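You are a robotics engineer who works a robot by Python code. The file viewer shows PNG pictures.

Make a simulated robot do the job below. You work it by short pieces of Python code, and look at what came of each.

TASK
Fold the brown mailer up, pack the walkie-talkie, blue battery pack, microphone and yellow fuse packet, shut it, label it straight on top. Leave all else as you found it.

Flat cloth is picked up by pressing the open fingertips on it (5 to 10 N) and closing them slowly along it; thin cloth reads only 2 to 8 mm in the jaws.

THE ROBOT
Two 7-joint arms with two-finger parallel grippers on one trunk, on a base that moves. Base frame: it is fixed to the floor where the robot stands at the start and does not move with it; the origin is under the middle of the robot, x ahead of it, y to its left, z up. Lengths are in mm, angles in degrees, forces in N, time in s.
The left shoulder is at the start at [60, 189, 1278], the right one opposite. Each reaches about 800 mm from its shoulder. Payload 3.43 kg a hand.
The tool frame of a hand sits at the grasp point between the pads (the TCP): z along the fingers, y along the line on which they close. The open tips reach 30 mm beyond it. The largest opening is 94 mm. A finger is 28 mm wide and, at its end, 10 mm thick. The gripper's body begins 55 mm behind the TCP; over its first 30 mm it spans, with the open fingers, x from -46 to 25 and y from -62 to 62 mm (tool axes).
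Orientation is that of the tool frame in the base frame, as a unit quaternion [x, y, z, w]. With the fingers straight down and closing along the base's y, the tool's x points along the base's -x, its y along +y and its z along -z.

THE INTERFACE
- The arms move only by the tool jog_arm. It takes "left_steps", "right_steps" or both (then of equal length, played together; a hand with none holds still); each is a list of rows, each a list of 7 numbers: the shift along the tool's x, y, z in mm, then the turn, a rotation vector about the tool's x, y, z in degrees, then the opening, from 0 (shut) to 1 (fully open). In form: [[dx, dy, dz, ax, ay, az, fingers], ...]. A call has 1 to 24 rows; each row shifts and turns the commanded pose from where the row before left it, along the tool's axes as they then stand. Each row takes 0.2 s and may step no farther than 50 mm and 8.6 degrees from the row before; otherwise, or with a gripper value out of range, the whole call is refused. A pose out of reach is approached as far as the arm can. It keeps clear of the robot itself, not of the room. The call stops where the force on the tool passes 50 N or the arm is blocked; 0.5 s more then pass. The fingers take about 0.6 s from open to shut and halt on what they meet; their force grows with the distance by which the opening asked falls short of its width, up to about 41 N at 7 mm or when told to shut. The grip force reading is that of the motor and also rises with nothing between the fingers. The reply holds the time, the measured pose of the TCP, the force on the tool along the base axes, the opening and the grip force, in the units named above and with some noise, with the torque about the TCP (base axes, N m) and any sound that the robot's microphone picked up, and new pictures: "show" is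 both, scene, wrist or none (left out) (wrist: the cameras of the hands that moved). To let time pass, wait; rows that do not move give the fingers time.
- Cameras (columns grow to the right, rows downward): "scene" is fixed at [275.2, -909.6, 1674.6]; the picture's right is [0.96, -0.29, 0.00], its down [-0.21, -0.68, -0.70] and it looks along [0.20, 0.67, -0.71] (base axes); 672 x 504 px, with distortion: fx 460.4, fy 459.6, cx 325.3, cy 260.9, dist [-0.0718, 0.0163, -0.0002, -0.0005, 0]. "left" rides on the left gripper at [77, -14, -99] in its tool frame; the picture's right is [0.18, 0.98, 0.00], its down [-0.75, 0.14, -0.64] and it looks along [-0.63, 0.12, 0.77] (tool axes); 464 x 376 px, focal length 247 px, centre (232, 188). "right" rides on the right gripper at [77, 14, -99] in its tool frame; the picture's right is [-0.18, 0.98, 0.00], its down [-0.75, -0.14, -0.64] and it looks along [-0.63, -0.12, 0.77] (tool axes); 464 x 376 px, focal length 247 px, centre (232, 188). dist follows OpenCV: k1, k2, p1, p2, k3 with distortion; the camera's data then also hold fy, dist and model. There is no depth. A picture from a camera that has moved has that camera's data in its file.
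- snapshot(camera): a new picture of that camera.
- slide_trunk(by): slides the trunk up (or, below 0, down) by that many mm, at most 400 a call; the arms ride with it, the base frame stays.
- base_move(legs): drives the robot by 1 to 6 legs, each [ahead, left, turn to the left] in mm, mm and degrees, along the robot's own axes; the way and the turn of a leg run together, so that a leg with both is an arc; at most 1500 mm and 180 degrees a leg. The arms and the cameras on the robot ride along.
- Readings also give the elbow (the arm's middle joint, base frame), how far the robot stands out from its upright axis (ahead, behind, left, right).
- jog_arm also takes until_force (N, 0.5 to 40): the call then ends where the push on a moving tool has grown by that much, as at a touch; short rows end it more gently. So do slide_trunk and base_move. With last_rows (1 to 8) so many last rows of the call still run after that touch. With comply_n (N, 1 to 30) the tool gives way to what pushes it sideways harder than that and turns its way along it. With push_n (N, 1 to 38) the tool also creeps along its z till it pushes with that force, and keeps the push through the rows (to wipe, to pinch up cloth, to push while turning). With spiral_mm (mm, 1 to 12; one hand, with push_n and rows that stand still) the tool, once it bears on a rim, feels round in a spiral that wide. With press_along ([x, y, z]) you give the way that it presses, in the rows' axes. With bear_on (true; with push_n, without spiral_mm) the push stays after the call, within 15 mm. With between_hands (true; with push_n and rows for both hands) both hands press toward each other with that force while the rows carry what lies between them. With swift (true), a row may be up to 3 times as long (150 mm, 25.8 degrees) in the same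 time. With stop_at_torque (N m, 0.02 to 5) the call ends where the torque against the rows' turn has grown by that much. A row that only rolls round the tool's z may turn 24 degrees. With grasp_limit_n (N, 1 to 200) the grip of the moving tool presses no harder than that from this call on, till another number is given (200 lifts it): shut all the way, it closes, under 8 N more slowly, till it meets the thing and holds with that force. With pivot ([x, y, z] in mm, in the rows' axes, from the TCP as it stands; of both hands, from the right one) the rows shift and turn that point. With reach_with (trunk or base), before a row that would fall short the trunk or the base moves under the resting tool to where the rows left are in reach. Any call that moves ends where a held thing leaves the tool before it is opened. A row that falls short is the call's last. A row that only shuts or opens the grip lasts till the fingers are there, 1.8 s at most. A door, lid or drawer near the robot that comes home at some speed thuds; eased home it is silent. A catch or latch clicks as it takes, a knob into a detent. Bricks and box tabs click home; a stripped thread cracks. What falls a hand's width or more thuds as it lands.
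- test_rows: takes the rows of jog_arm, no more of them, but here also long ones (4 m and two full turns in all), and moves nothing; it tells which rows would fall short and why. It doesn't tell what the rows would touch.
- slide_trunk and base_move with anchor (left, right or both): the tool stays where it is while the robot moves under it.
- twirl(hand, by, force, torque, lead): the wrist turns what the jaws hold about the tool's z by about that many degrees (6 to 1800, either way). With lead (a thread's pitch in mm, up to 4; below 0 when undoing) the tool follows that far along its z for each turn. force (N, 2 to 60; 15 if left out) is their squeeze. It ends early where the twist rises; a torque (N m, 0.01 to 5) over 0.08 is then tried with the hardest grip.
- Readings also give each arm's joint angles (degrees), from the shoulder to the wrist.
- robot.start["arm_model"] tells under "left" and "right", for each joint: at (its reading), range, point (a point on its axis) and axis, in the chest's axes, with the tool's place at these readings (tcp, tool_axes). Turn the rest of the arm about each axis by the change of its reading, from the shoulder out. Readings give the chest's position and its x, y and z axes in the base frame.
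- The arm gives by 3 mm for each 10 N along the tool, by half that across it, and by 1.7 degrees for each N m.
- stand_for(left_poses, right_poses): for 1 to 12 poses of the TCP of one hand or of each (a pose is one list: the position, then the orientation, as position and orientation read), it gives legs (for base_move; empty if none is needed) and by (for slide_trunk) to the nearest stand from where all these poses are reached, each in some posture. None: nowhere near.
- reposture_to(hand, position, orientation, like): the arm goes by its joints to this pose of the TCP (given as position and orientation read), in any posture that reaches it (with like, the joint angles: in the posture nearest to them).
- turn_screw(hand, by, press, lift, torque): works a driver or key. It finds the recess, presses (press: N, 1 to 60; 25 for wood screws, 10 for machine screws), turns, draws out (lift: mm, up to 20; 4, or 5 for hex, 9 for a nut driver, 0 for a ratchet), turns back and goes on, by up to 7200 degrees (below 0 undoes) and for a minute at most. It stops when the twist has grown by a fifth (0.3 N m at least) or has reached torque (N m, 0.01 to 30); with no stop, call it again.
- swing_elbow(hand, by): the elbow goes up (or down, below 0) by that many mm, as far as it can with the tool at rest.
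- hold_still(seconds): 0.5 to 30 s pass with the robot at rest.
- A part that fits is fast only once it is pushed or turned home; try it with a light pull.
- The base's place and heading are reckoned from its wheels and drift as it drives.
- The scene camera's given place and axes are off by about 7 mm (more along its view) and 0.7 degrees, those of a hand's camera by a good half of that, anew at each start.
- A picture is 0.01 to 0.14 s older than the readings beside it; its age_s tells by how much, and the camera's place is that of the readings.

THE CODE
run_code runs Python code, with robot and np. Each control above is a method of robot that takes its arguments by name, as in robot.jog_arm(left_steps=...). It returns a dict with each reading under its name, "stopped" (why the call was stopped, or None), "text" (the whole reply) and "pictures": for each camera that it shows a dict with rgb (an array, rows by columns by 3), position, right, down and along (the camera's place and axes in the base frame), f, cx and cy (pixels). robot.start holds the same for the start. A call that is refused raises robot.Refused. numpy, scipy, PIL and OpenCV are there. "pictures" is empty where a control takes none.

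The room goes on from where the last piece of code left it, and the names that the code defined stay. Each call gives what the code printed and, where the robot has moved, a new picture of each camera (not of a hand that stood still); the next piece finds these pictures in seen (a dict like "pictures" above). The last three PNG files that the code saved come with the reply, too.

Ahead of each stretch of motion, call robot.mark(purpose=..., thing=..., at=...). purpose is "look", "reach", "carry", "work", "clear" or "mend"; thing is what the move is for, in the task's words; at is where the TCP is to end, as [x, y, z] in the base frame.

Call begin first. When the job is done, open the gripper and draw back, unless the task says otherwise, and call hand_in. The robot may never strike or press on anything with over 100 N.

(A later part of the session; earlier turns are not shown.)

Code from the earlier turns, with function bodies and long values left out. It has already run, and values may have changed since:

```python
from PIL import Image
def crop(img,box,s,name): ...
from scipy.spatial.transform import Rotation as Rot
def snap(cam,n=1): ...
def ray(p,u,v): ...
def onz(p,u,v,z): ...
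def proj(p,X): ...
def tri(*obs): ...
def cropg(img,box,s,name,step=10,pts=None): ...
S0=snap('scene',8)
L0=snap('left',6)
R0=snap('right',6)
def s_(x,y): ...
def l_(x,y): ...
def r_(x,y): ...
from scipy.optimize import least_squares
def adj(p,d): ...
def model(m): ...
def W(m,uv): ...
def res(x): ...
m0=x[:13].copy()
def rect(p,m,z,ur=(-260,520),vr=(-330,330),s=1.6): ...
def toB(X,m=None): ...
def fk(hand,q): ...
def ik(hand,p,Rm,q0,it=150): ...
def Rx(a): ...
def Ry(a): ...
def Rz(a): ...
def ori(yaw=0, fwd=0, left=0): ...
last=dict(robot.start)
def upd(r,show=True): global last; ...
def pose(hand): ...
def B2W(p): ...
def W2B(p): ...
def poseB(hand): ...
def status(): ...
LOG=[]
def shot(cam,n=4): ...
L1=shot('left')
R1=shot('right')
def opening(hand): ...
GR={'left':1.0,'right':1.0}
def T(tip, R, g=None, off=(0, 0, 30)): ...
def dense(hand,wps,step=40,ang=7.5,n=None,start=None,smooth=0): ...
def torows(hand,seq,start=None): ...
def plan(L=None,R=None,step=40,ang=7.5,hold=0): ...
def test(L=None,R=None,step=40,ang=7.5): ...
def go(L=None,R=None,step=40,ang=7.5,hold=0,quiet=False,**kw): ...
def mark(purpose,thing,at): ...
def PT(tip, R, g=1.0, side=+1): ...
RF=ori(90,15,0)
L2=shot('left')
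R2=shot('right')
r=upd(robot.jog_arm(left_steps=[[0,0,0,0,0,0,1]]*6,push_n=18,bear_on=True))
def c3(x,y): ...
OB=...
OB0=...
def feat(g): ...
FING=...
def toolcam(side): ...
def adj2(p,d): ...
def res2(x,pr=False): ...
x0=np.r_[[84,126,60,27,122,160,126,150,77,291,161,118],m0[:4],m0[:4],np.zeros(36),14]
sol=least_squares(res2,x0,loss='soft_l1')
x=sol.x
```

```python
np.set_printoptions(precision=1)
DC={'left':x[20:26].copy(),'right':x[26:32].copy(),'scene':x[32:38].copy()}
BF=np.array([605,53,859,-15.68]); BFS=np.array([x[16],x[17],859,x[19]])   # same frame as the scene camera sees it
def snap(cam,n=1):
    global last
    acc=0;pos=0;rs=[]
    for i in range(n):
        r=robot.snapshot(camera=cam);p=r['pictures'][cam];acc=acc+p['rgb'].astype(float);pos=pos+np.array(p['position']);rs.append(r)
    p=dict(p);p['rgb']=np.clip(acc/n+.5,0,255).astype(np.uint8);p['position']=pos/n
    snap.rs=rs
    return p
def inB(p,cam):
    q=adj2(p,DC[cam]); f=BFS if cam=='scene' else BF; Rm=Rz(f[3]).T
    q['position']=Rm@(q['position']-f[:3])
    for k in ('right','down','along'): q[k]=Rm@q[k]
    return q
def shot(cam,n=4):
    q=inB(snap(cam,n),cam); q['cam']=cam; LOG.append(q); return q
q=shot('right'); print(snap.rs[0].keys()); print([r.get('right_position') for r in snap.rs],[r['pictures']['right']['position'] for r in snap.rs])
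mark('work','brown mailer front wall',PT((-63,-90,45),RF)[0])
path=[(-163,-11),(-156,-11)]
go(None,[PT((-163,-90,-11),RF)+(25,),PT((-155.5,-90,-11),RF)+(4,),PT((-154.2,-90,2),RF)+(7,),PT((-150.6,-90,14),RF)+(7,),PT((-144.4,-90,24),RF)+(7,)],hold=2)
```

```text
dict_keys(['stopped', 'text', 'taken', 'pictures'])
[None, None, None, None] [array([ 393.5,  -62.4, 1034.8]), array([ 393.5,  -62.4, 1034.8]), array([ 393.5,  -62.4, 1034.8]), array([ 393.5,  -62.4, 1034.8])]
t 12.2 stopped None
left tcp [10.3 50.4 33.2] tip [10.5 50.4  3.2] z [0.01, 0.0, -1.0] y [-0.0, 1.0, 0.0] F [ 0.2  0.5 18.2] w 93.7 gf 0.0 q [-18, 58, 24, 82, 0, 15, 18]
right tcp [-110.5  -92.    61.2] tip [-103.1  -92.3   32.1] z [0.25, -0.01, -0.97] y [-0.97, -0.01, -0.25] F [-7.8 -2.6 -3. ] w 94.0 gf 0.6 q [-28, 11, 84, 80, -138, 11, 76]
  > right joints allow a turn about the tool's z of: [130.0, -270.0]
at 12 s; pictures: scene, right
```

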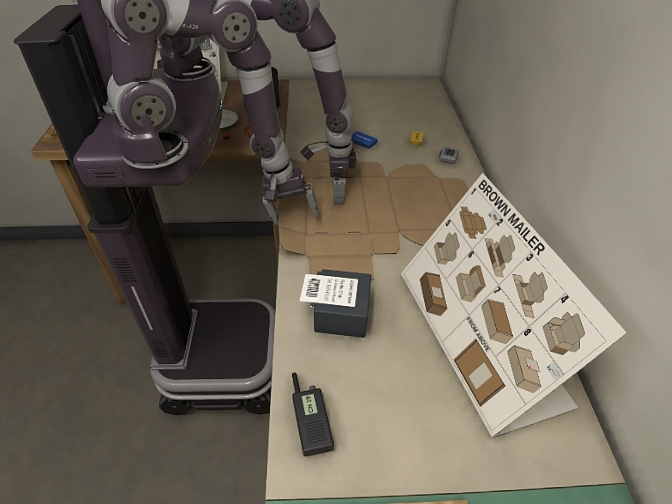

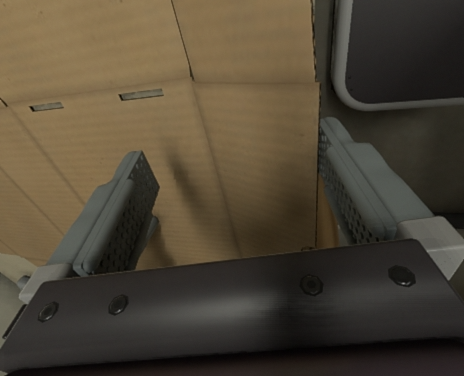

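```python
from PIL import ImageDraw
G=dict(a=82.,b=128.,hf=77.,hb=79.,ev=125.5,so=78.,sp=8.,si=75.,lid=161.,lv=118.,tk=72.)
ST=dict(u=0.,v=0.,w=0.,yaw=0.,f=0.,b=0.,eFR=0.,eFL=0.,eBR=0.,eBL=0.,sR=0.,sL=0.,pR=0.,pL=0.,iR=0.,iL=0.,lid=0.,dR=0.,dL=0.,tk=0.)
def H(R=np.eye(3),t=(0,0,0)):
    M=np.eye(4);M[:3,:3]=R;M[:3,3]=t;return M
def hinge(par,at,dirdeg,ang):
    # child frame: x outward from the crease, y along it, z the inner face's normal
    return par@H(Rz(dirdeg),at)@H(Ry(-ang))
def frames(s,g=None):
    g=g or G;Fm={}
    B=H(Rz(s['yaw']),(s['u'],s['v'],1.5+s['w']));Fm['base']=B
    Fm['f']=hinge(B,(-g['a'],0,0),180,s['f']);Fm['b']=hinge(B,(g['a'],0,0),0,s['b'])
    Fm['eFR']=hinge(Fm['f'],(0,g['ev'],0),90,s['eFR']);Fm['eFL']=hinge(Fm['f'],(0,-g['ev'],0),-90,s['eFL'])
    Fm['eBL']=hinge(Fm['b'],(0,g['ev'],0),90,s['eBL']);Fm['eBR']=hinge(Fm['b'],(0,-g['ev'],0),-90,s['eBR'])
    for S,sg in (('L',1),('R',-1)):
        Fm['s'+S]=hinge(B,(0,sg*g['b'],0),90*sg,s['s'+S]);Fm['p'+S]=hinge(Fm['s'+S],(g['so'],0,0),0,s['p'+S]);Fm['i'+S]=hinge(Fm['p'+S],(g['sp'],0,0),0,s['i'+S])
    Fm['lid']=hinge(Fm['b'],(g['hb'],0,0),0,s['lid']);Fm['tk']=hinge(Fm['lid'],(g['lid'],0,0),0,s['tk'])
    Fm['dL']=hinge(Fm['lid'],(0,g['lv'],0),90,s['dL']);Fm['dR']=hinge(Fm['lid'],(0,-g['lv'],0),-90,s['dR'])
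    return Fm
def outl(g=None):
    g=g or G;a,b=g['a'],g['b']
    ear=[(0,3),(72,3),(77,8),(77,60),(60,71),(0,75)]
    dust=[(0,3),(15,6),(35,17),(55,38),(72,68),(72,128),(0,153)]
    O={'base':[(-a,-b),(a,-b),(a,b),(-a,b)],'f':[(0,-126),(g['hf'],-126),(g['hf'],126),(0,126)],'b':[(0,-126),(g['hb'],-126),(g['hb'],126),(0,126)],
     'lid':[(0,-g['lv']),(g['lid'],-g['lv']),(g['lid'],g['lv']),(0,g['lv'])],'tk':[(0,-114),(52,-114),(66,-108),(g['tk'],-94),(g['tk'],94),(66,108),(52,114),(0,114)]}
    for k,sg in (('eFR',-1),('eFL',1),('eBL',-1),('eBR',1)): O[k]=[(p,sg*q) for p,q in ear]
    O['dL']=[(p,-q) for p,q in dust];O['dR']=list(dust)
    for S in 'LR':
        O['s'+S]=[(0,-82),(g['so'],-82),(g['so'],82),(0,82)];O['p'+S]=[(0,-79),(g['sp'],-79),(g['sp'],79),(0,79)];O['i'+S]=[(0,-78),(g['si'],-75.5),(g['si'],75.5),(0,78)]
    return O
def PP(s,k,x_,y_,z_=0): return (frames(s)[k]@np.array([x_,y_,z_,1.]))[:3]
def overlay(p,name,s=None,box=None,sc=3,step=20,only=None,pts=None):
    s=s or ST;h,w=p['rgb'].shape[:2];box=box or (0,0,w,h)
    cropg(p['rgb'],box,sc,name,step);im=Image.open(name);d=ImageDraw.Draw(im);Fm=frames(s)
    polys=[(k,o,1.5) for k,o in outl().items()]+[('base',[(su*59.7,sv*119.3),(su*26.3,sv*119.3),(su*26.3,sv*124.2),(su*59.7,sv*124.2)],1.5) for su in (1,-1) for sv in (1,-1)]
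    for k,o,z_ in polys:
        if only and k not in only: continue
        o=np.array(o+[o[0]],float)
        for a_,b_ in zip(o[:-1],o[1:]):
            n=max(2,int(np.linalg.norm(b_-a_)/4));Q=np.linspace(a_,b_,n)
            X=(Fm[k]@np.c_[Q,np.full(n,z_),np.ones(n)].T).T[:,:3]
            X=X[(X-p['position'])@p['along']>10]
            if len(X)==0: continue
            for u_,v_ in (proj(p,X)-box[:2]+.5)*sc: d.ellipse([u_-.8,v_-.8,u_+.8,v_+.8],fill=(0,255,255))
    if pts is not None:
        for u_,v_ in (proj(p,pts)-box[:2]+.5)*sc: d.ellipse([u_-3,v_-3,u_+3,v_+3],outline=(255,0,0))
    im.save(name)
SB=(255,100,485,300)
def look(*cams,s=None,n=3,ov=True):
    out={}
    for c,nm in zip(cams,('a.png','b.png','c.png')):
        p=shot(c,n if c!='scene' else 5);out[c]=p;V[c]=p
        bx,sc,stp=(SB,6,10) if c=='scene' else ((0,0,464,300),3,20)
        if ov: overlay(p,nm,s,bx,sc,stp)
        else: cropg(p['rgb'],bx,sc,nm,stp)
V={}
ST['f']=30
look('right','left','scene')
```

```text
at 12 s; pictures: a.png, b.png, c.png
```

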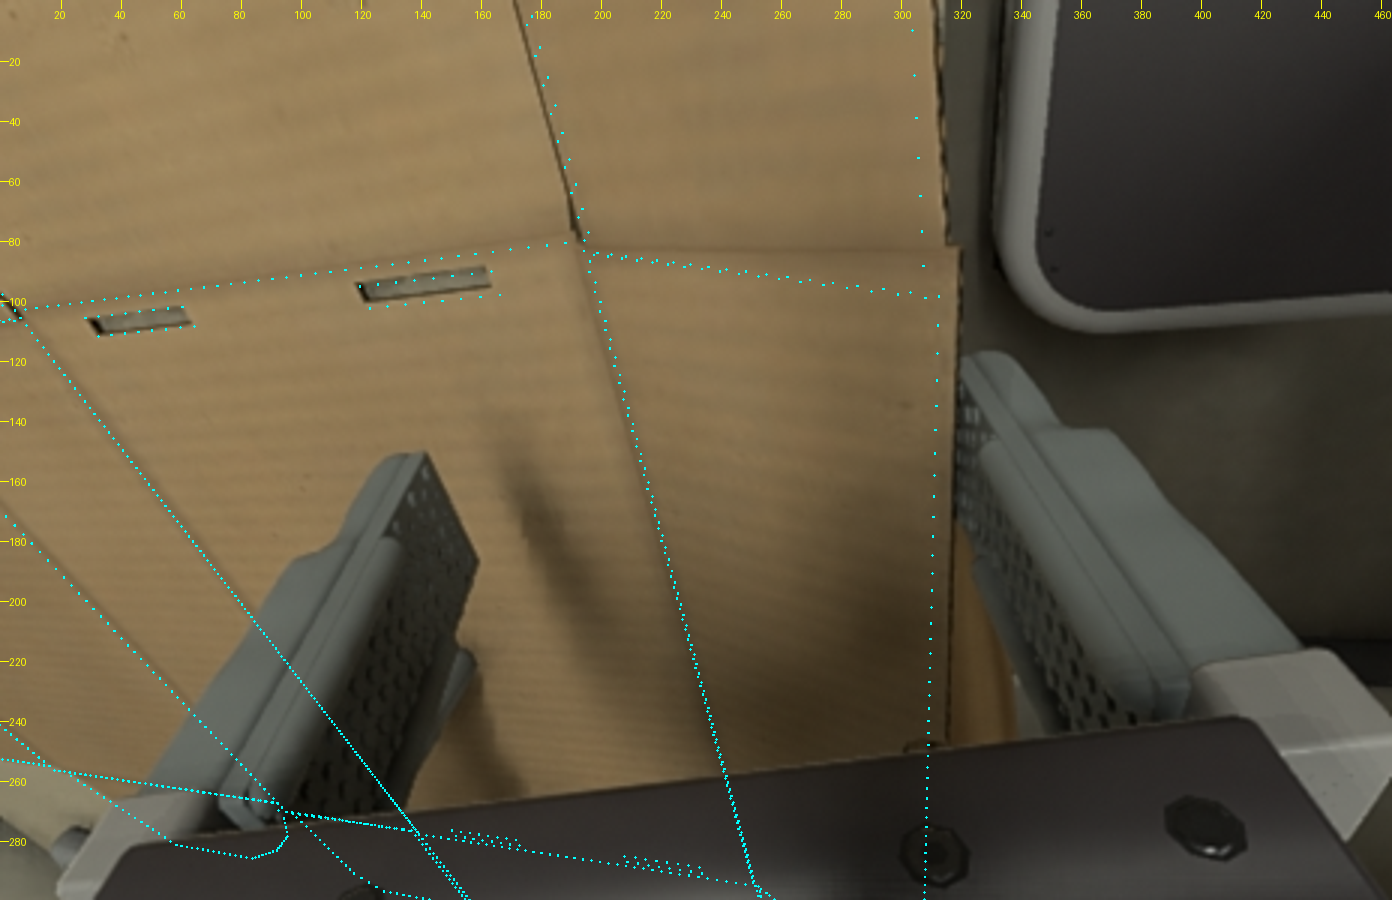

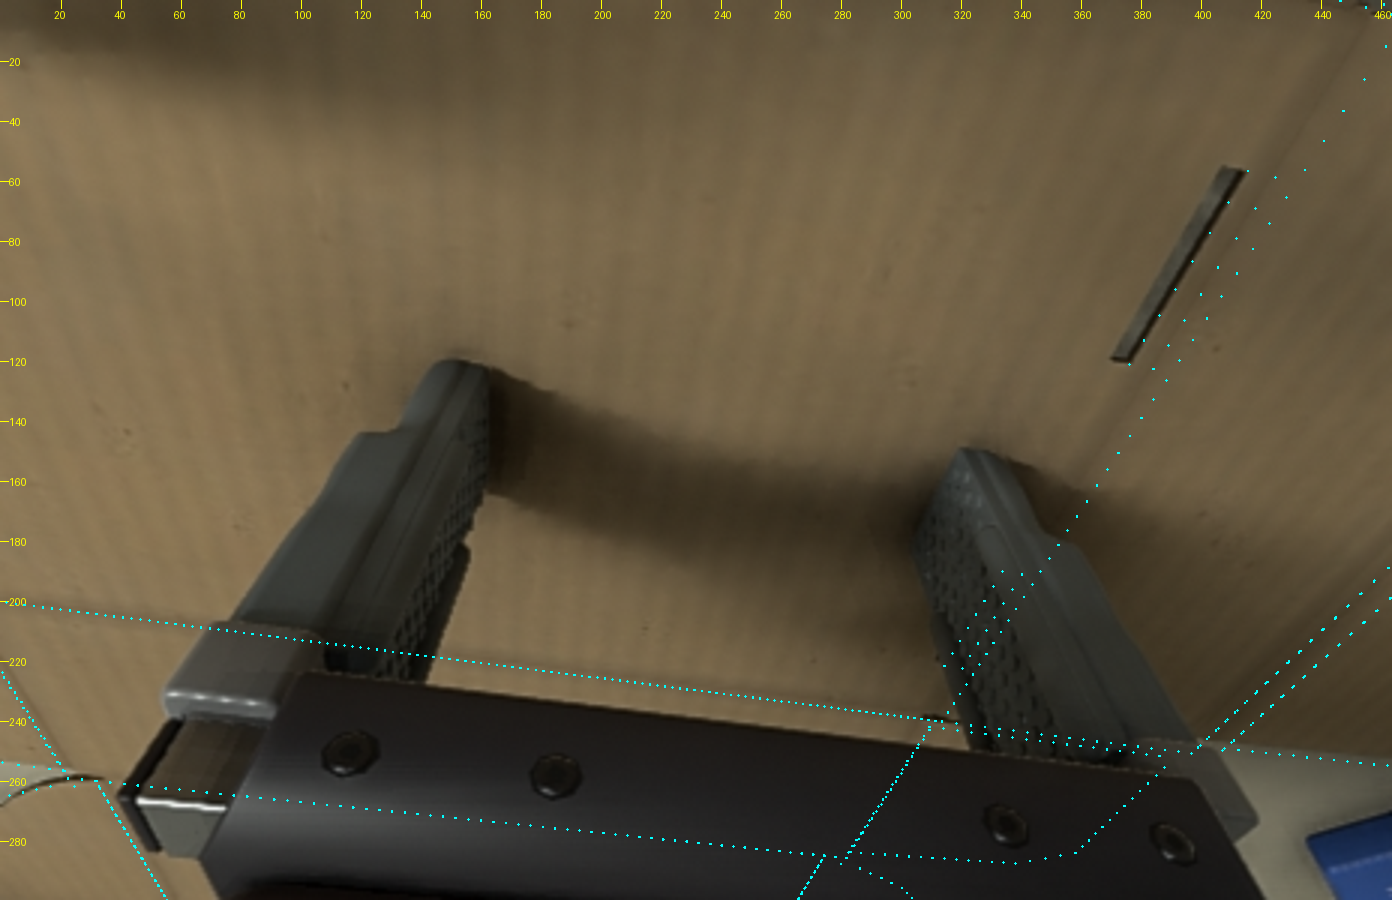

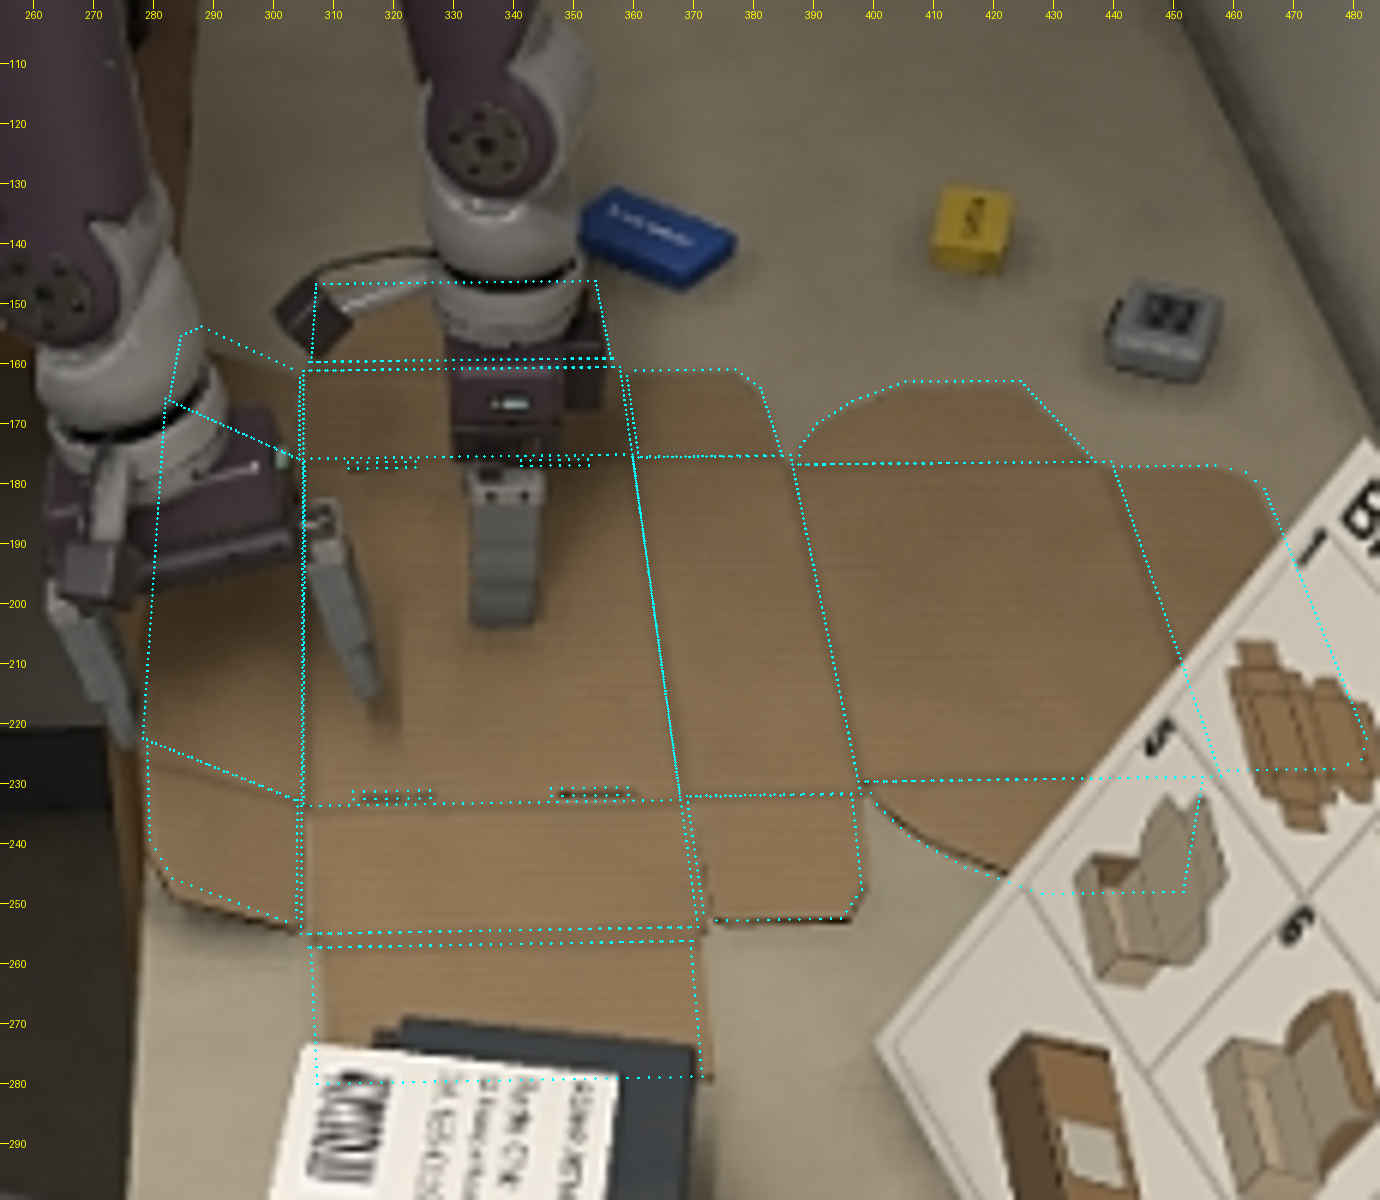

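```python
CMD={'left':None,'right':PT((-144.4,-90,24),RF)[:2]}
def plan(L=None,R=None,step=40,ang=7.5,hold=0,cmd=True):
    ws={h:w for h,w in (('left',L),('right',R)) if w}
    st={h:(CMD[h] if (cmd and CMD[h] is not None) else poseB(h)) for h in ws}
    N=max(len(dense(h,w,step,ang,start=st[h])) for h,w in ws.items())
    out={}
    for h,w in ws.items():
        s=dense(h,w,step,ang,n=N,start=st[h]); s+= [s[-1]]*hold; out[h]=torows(h,s,st[h])
    return out
def go(L=None,R=None,step=40,ang=7.5,hold=0,quiet=False,cmd=True,**kw):
    pl=plan(L,R,step,ang,hold,cmd); N=len(next(iter(pl.values())))
    k=int(np.ceil(N/24)); m=int(np.ceil(N/k))
    for i in range(0,N,m):
        r=robot.jog_arm(**{h+'_steps':v[i:i+m] for h,v in pl.items()},**kw)
        for h,v in pl.items(): GR[h]=v[i:i+m][-1][6]
        upd(r,False)
        if r['stopped']: break
    for h,w in (('left',L),('right',R)):
        if w:
            CMD[h]=None if (r['stopped'] or 'push_n' in kw or 'comply_n' in kw) else w[-1][:2]
            if not quiet:
                p,R_=poseB(h); print(h,'miss',p-w[-1][0],np.degrees(Rot.from_matrix(R_@w[-1][1].T).as_rotvec()))
    if not quiet or r['stopped']: status()
    return r
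go(None,[PT((-143.5,-90,33),RF),PT((-138,-90,40),RF),PT((-131.5,-90,45),RF),PT((-113.8,-90,47),RF),PT((-93.5,-90,46),RF),PT((-62,-90,46),RF)],step=8,hold=3)
ST.update(f=115,v=-1.5,u=.5,yaw=.6)
look('right','scene')
```

```text
right miss [-4.2 -2.1 -0.4] [-0.2  0.6 -0.1]
t 15.3 stopped None
left tcp [10.3 50.4 33.2] tip [10.5 50.4  3.2] z [0.01, 0.0, -1.0] y [-0.0, 1.0, 0.0] F [ 0.2 -0.7 19.9] w 93.7 gf 0.0 q [-18, 58, 24, 82, 0, 15, 18]
right tcp [-28.6 -92.1  86.7] tip [-21.1 -92.3  57.6] z [0.25, -0.0, -0.97] y [-0.97, 0.0, -0.25] F [-5.3  0.6 -0.3] w 94.0 gf 0.9 q [-21, 29, 53, 89, -127, 7, 57]
  > right joints allow a turn about the tool's z of: [220.0, -260.0]
at 15 s; pictures: scene, right, a.png, b.png
```

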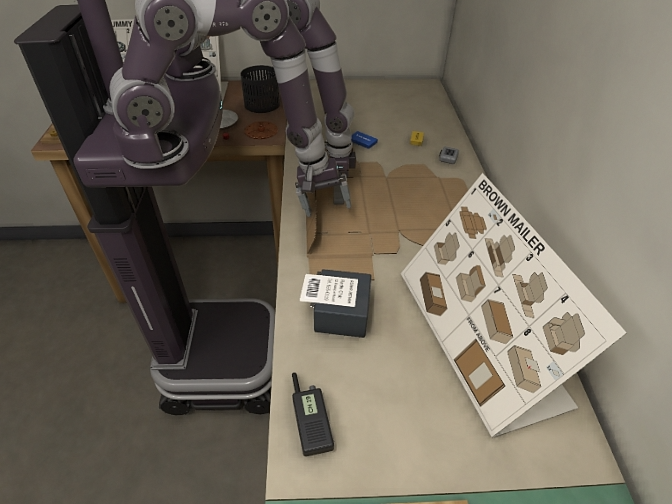

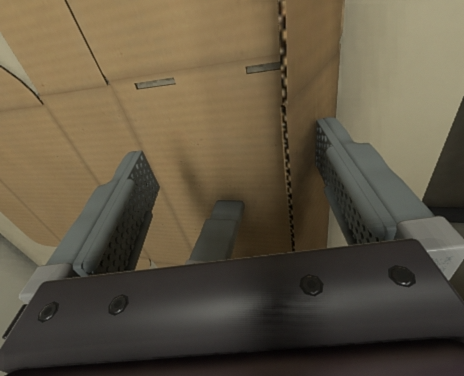

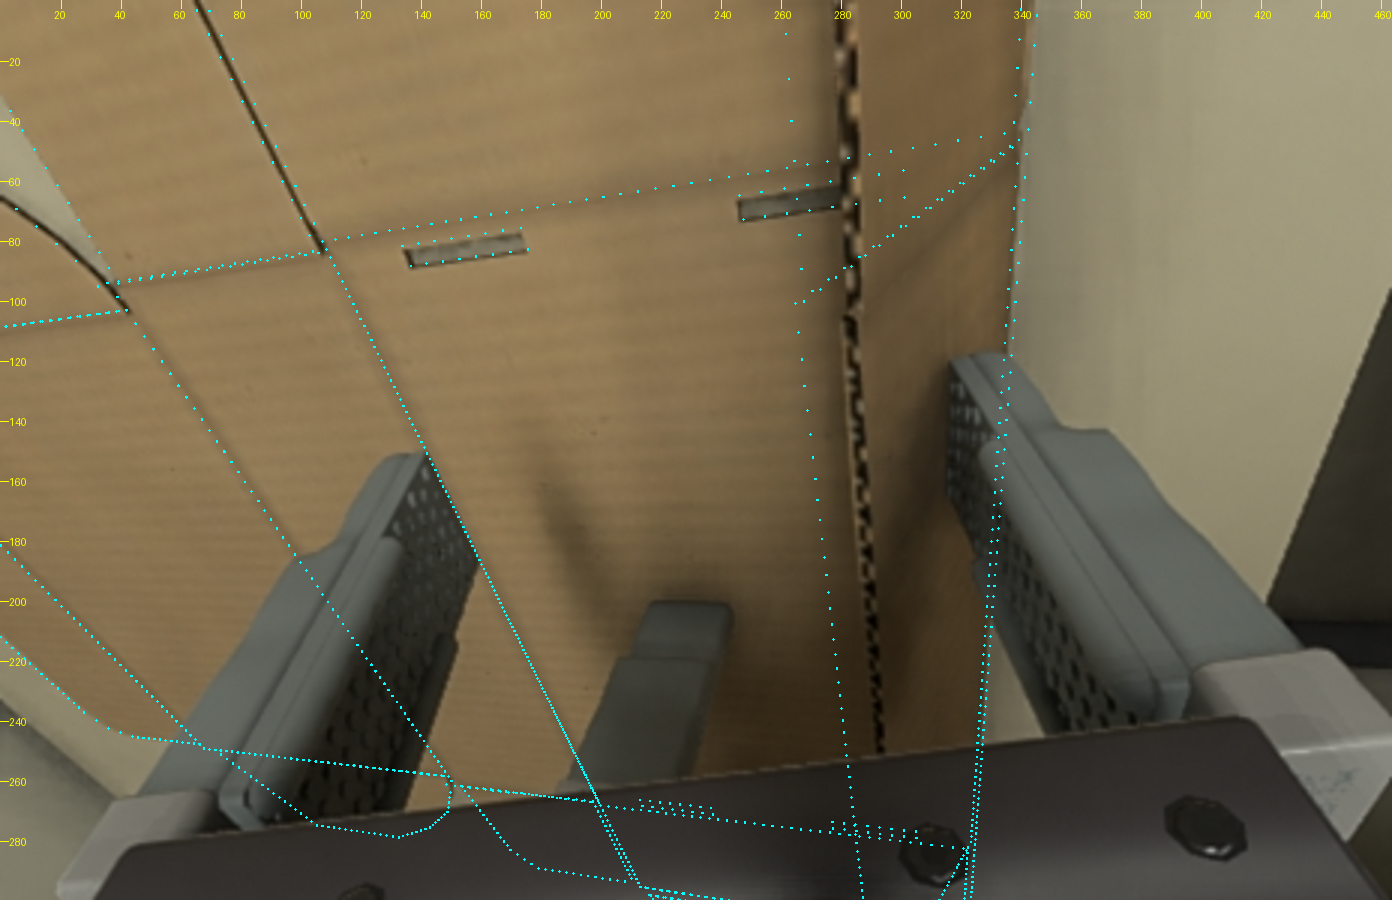

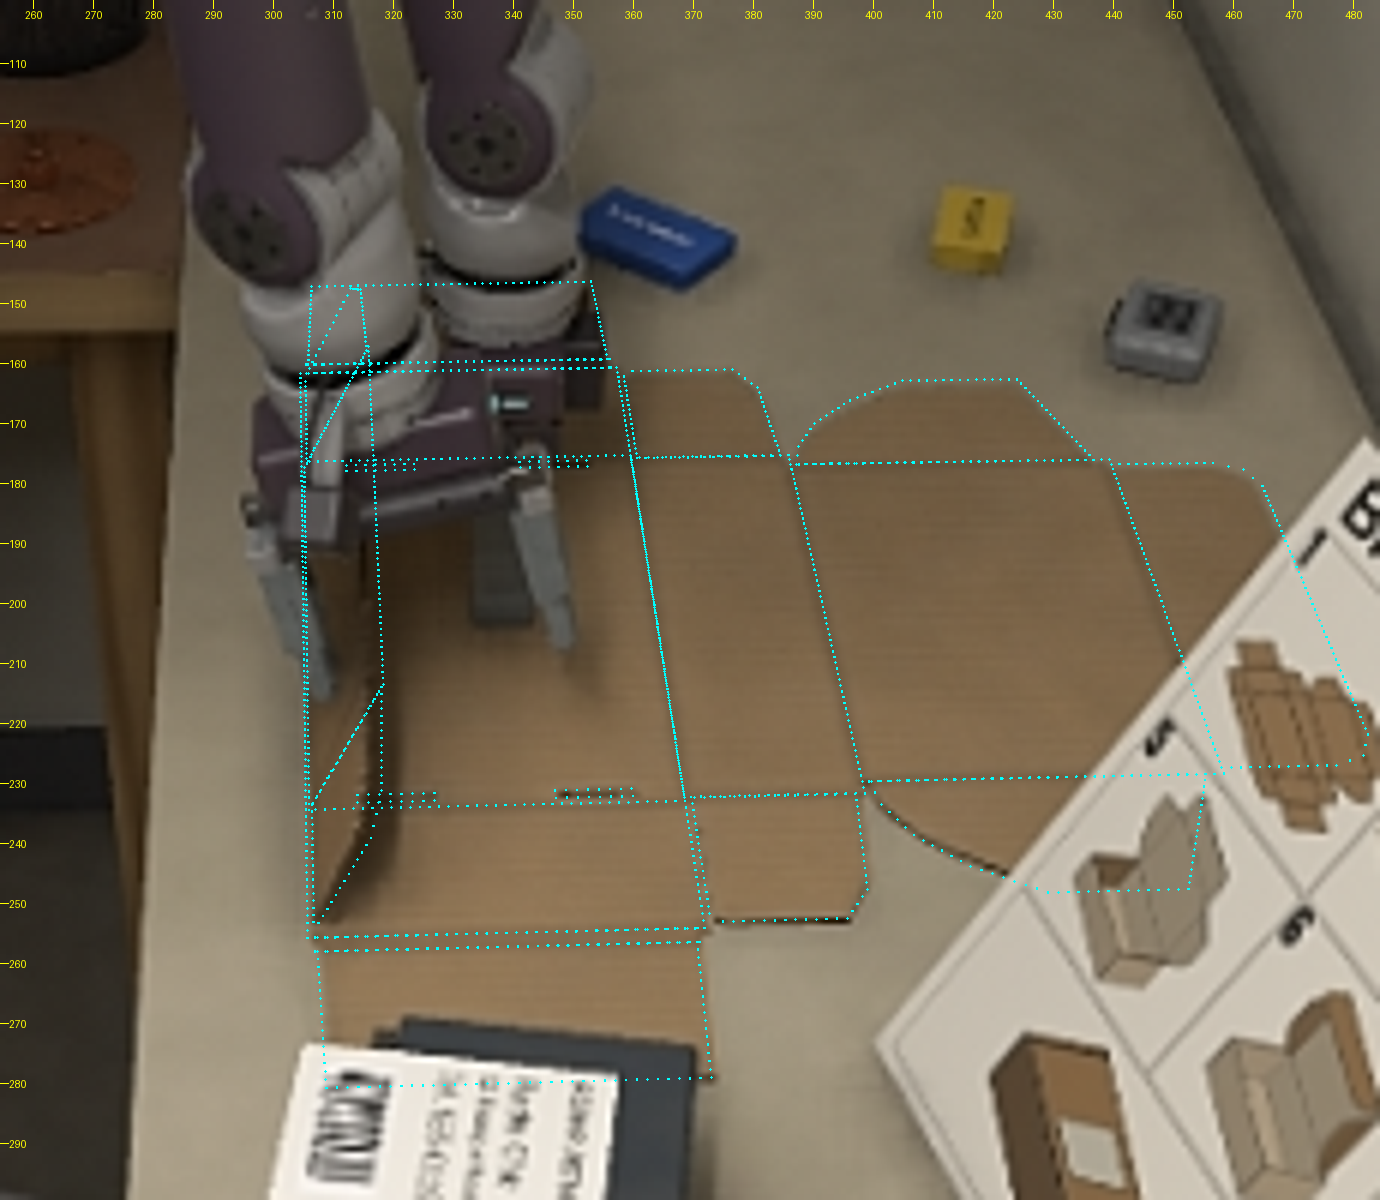

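```python
mark('reach','brown mailer front ear',PT((-108,-110,46),RF)[0])
go(None,[PT((-108,-110,46),RF)],step=12,hold=3)
ST.update(f=80)
look('right','scene')
```

```text
right miss [ 0.   0.2 -1.7] [-0.2 -0.1 -0. ]
t 17.0 stopped None
left tcp [10.4 50.4 33.2] tip [10.5 50.4  3.2] z [0.0, 0.0, -1.0] y [-0.0, 1.0, 0.0] F [-1.1 -0.  16.5] w 93.7 gf 0.2 q [-18, 58, 25, 82, 0, 15, 18]
right tcp [ -70.3 -109.8   85.4] tip [ -62.5 -109.9   56.4] z [0.26, -0.0, -0.97] y [-0.97, -0.0, -0.26] F [-1.   0.3  0. ] w 94.0 gf 0.0 q [-21, 13, 74, 85, -138, 8, 69]
  > right joints allow a turn about the tool's z of: [190.0, -260.0]
at 17 s; pictures: scene, right, a.png, b.png
```

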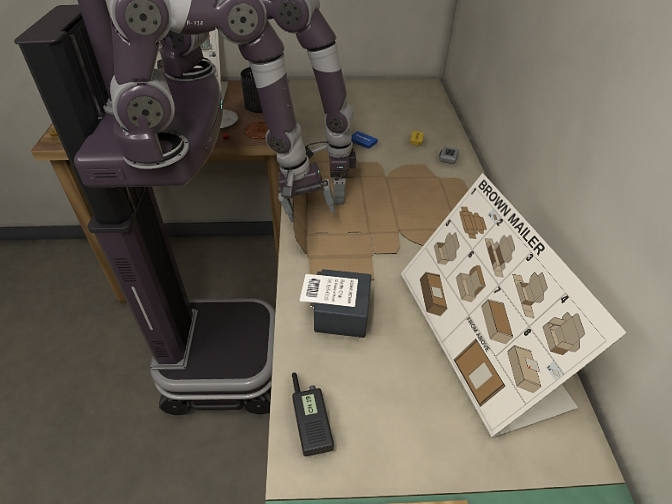

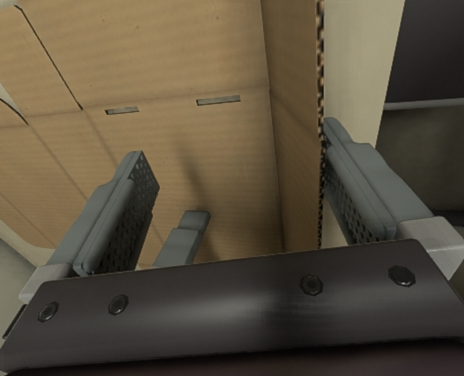

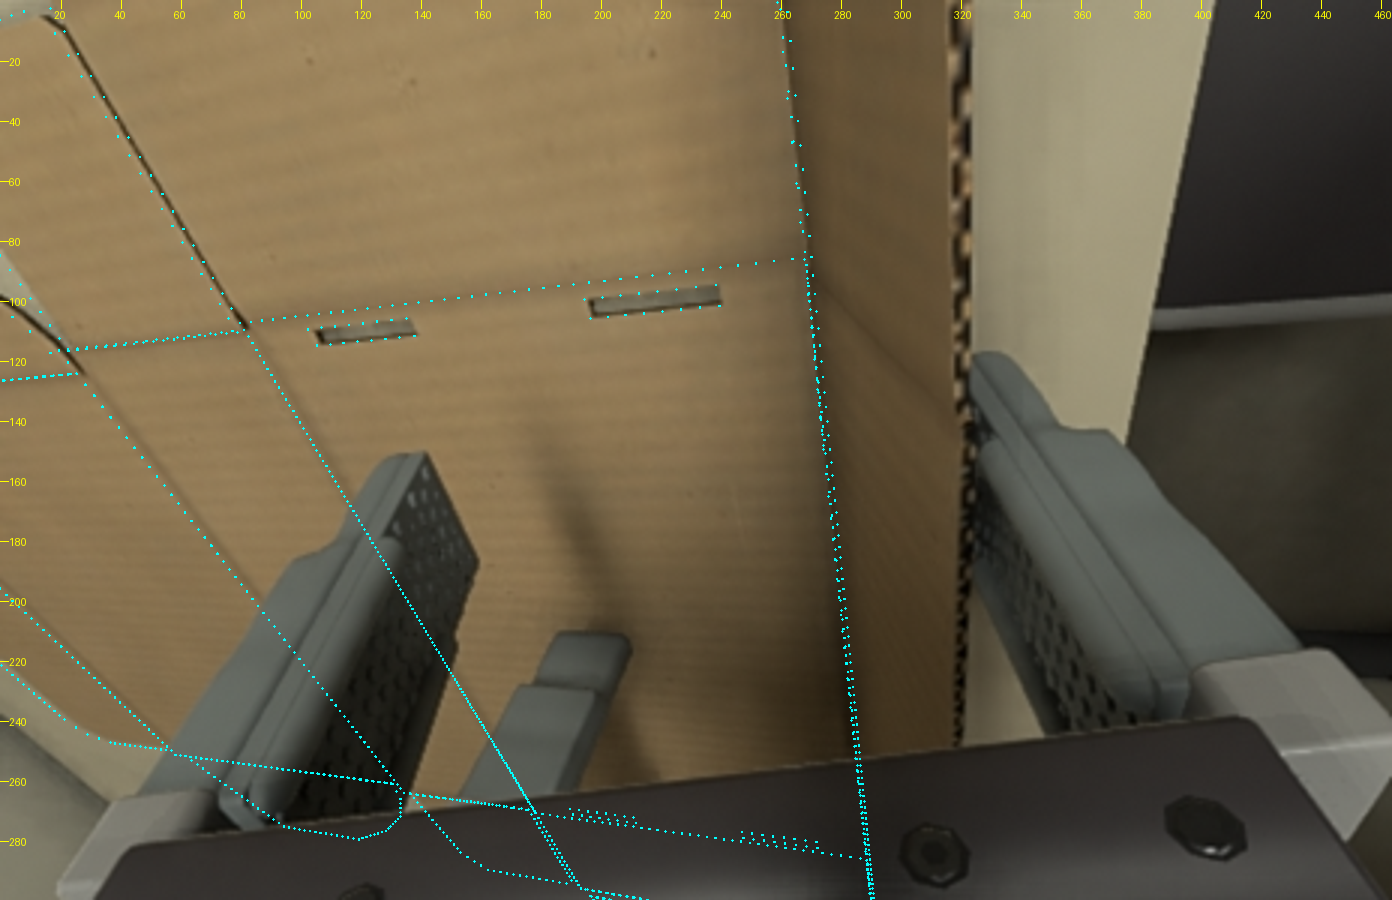

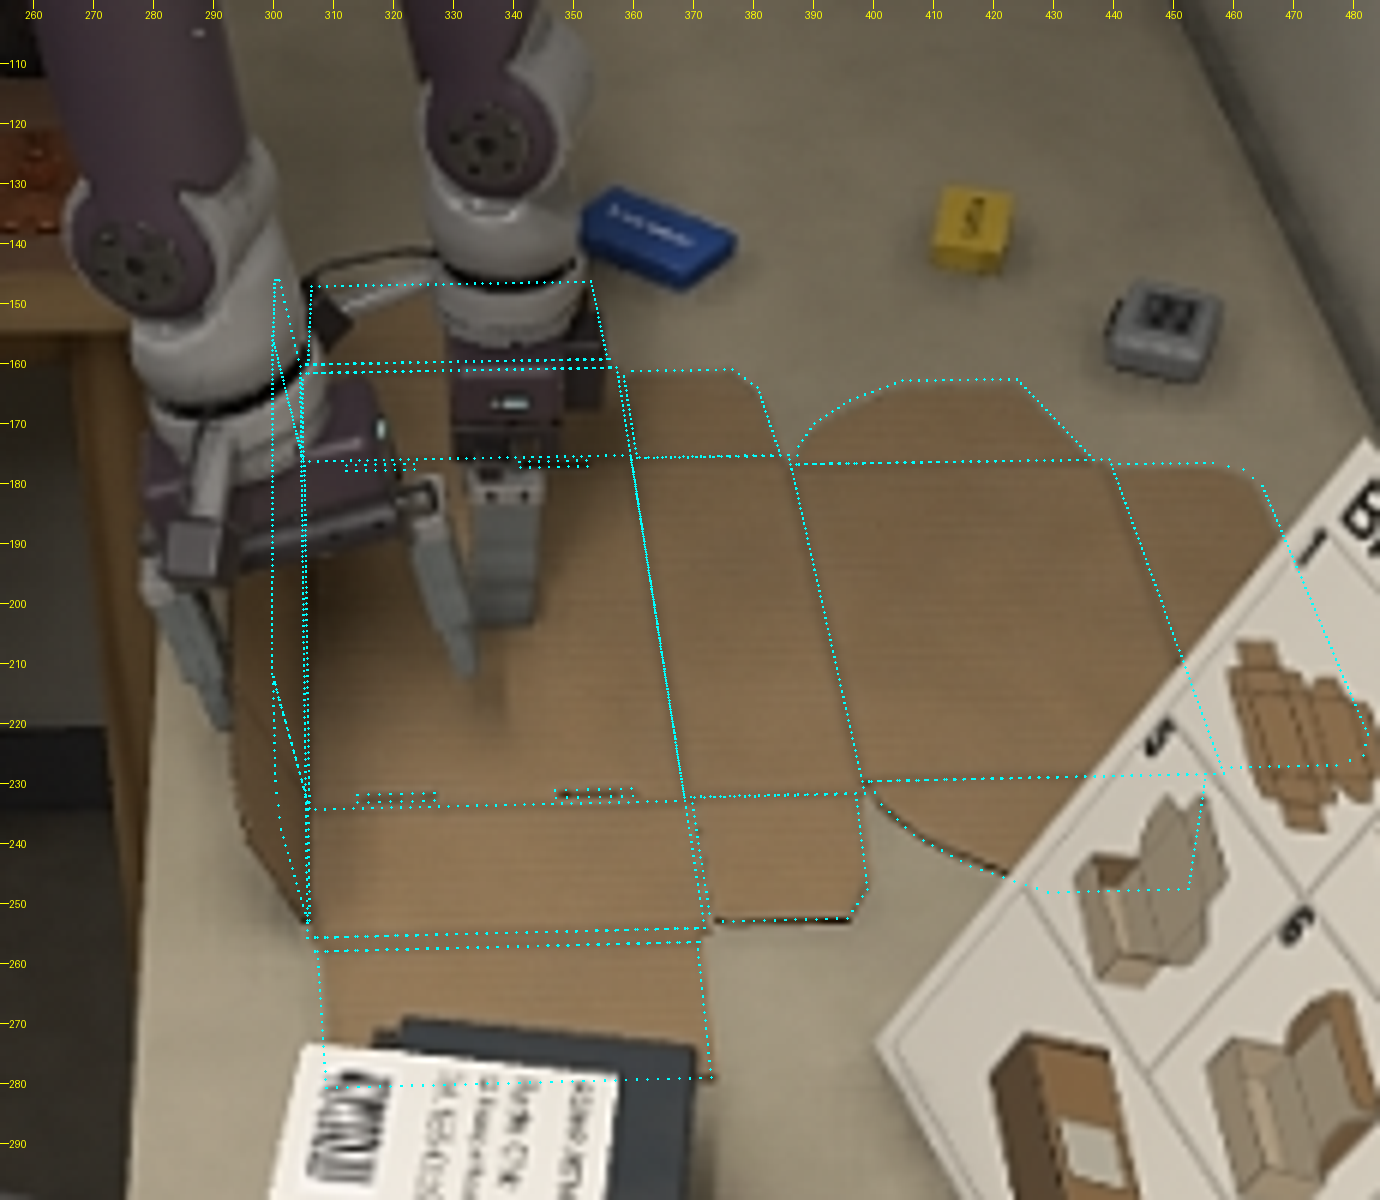

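```python
def FB(h): return Rz(BF[3]).T@np.array(last[h+'_contact_force'])
def arcF(th,r=50,v=-100,R_=RF):
    t=np.radians(th); return PT((-81.5-r*np.cos(t)-1.5*np.sin(t),v,1.5+r*np.sin(t)-1.5*np.cos(t)),R_)
mark('work','brown mailer front wall',arcF(163)[0])
go(None,[arcF(90,47,-105),arcF(110,49),arcF(125),arcF(140),arcF(152),arcF(164)],step=11,hold=3)
upd(robot.hold_still(seconds=1.0),False); print(FB('right'),poseB('right')[0])
ST.update(f=160)
look('right','scene')
```

```text
right miss [-4.1  0.  10.3] [ 0.2  1.9 -0. ]
t 19.6 stopped None
left tcp [10.2 50.4 33.2] tip [10.4 50.5  3.2] z [0.01, 0.0, -1.0] y [-0.0, 1.0, 0.0] F [ 2.3 -0.9 17.7] w 93.7 gf 0.1 q [-18, 58, 25, 82, 0, 15, 18]
right tcp [  -0.3 -100.    68.2] tip [  6.5 -99.9  39. ] z [0.23, 0.0, -0.97] y [-0.97, 0.0, -0.23] F [-4.7  0.4 28.7] w 93.7 gf 0.1 q [-18, 40, 43, 87, -126, 4, 53]
  > right joints allow a turn about the tool's z of: [230.0, -260.0]
[-3.1 -1.5 13.3] [   1.6 -101.4   61.6]
at 21 s; pictures: scene, right, a.png, b.png
```

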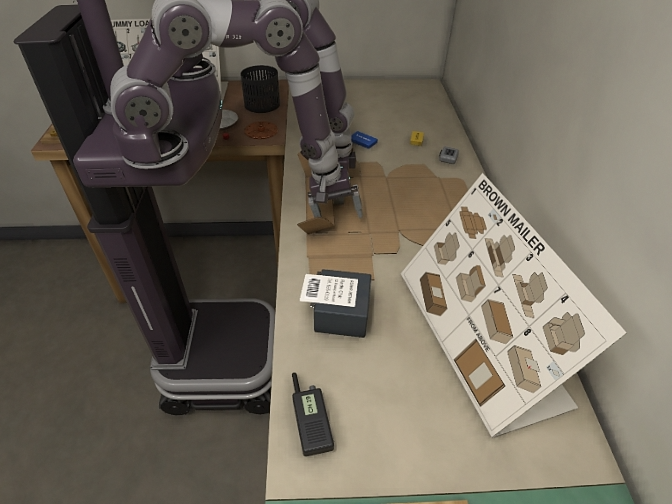

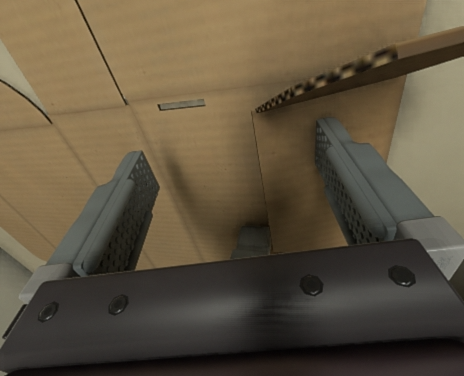

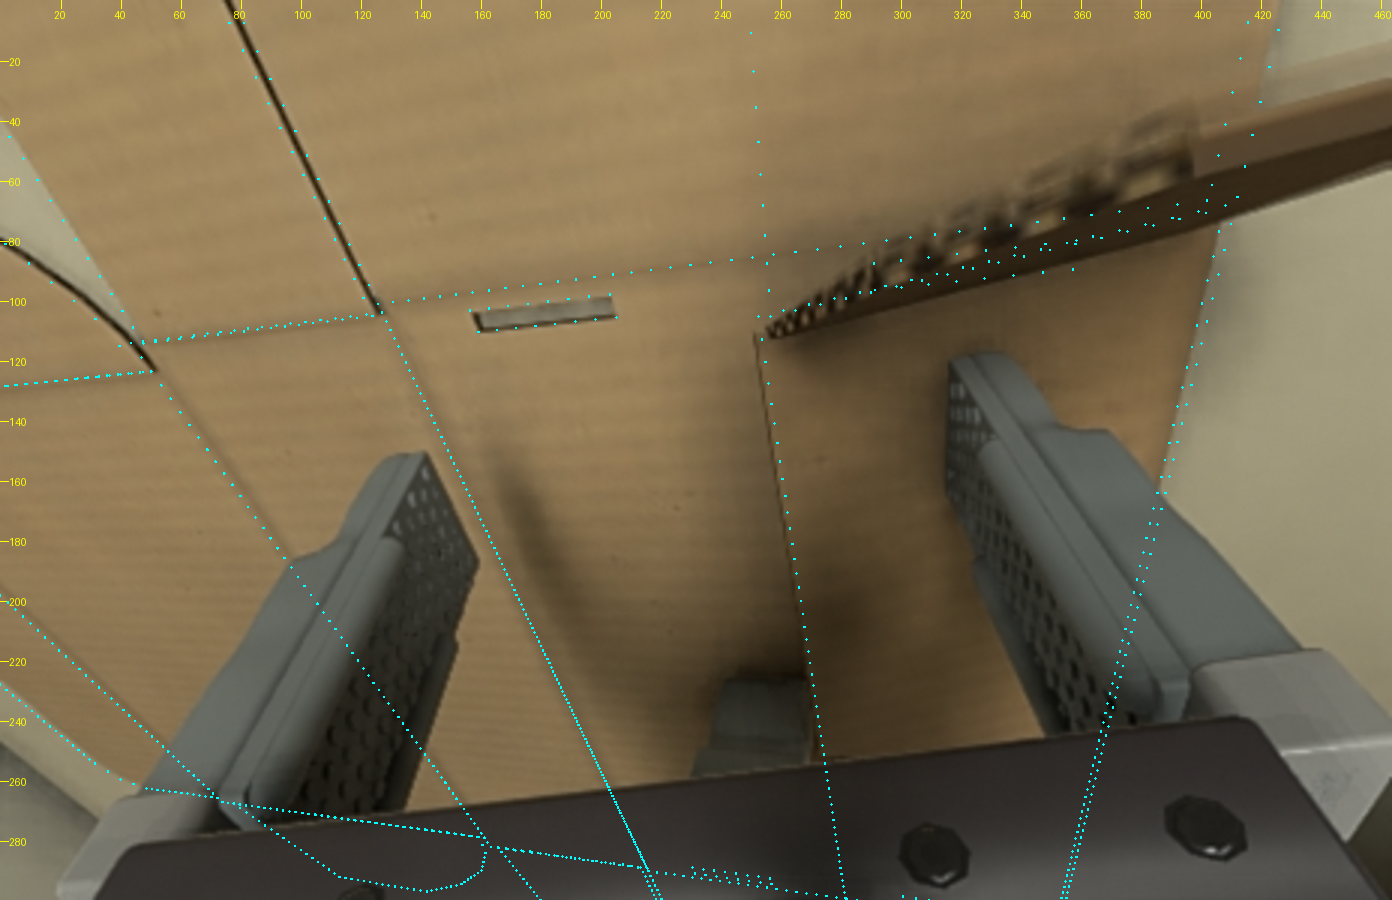

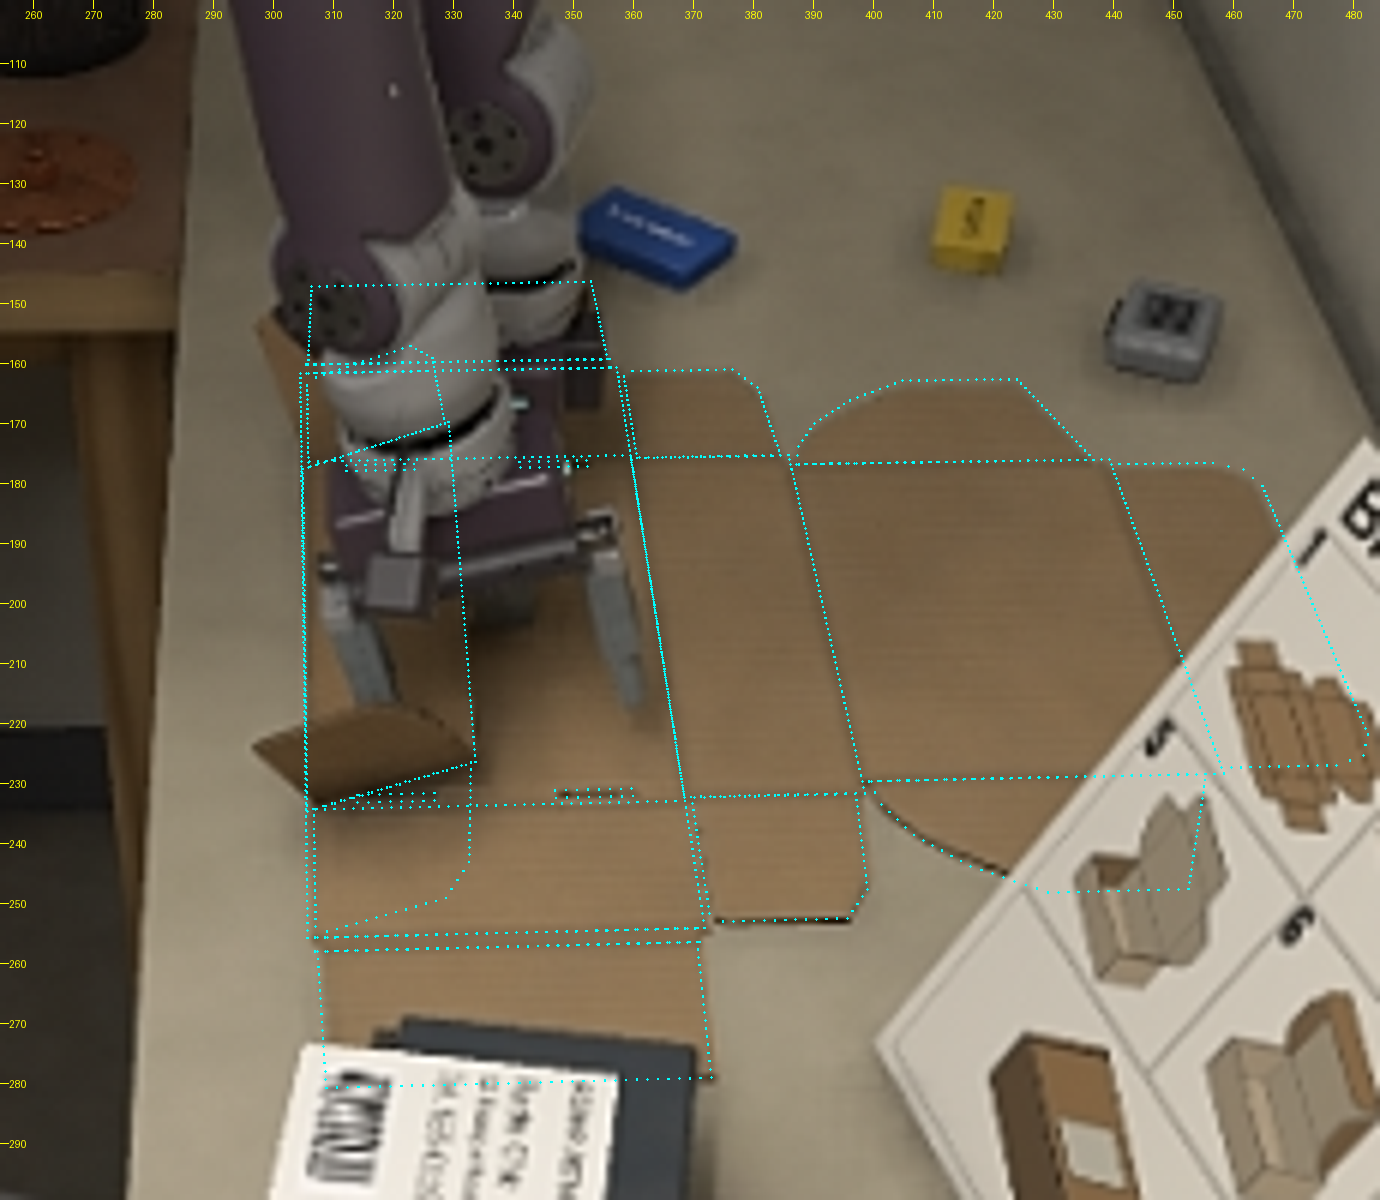

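```python
mark('mend','brown mailer front wall',arcF(95,48)[0])
go(None,[arcF(150),arcF(135),arcF(115,49),arcF(95,48)],step=11,hold=3)
ST.update(f=92)
look('right','scene','left')
```

```text
right miss [-1.2  0.7  0. ] [-0.1 -0.  -0.1]
t 23.6 stopped None
left tcp [10.3 50.4 33.2] tip [10.4 50.4  3.2] z [0.0, 0.0, -1.0] y [-0.0, 1.0, 0.0] F [-0.2  0.  20.2] w 93.7 gf 0.0 q [-18, 58, 25, 82, 0, 15, 18]
right tcp [-42.3 -99.3  90.6] tip [-34.5 -99.4  61.6] z [0.26, -0.0, -0.97] y [-0.97, 0.0, -0.26] F [-0.4  0.3  0.6] w 94.0 gf 0.1 q [-21, 21, 63, 86, -130, 7, 60]
  > right joints allow a turn about the tool's z of: [210.0, -260.0]
at 24 s; pictures: scene, right, a.png, b.png, c.png
```

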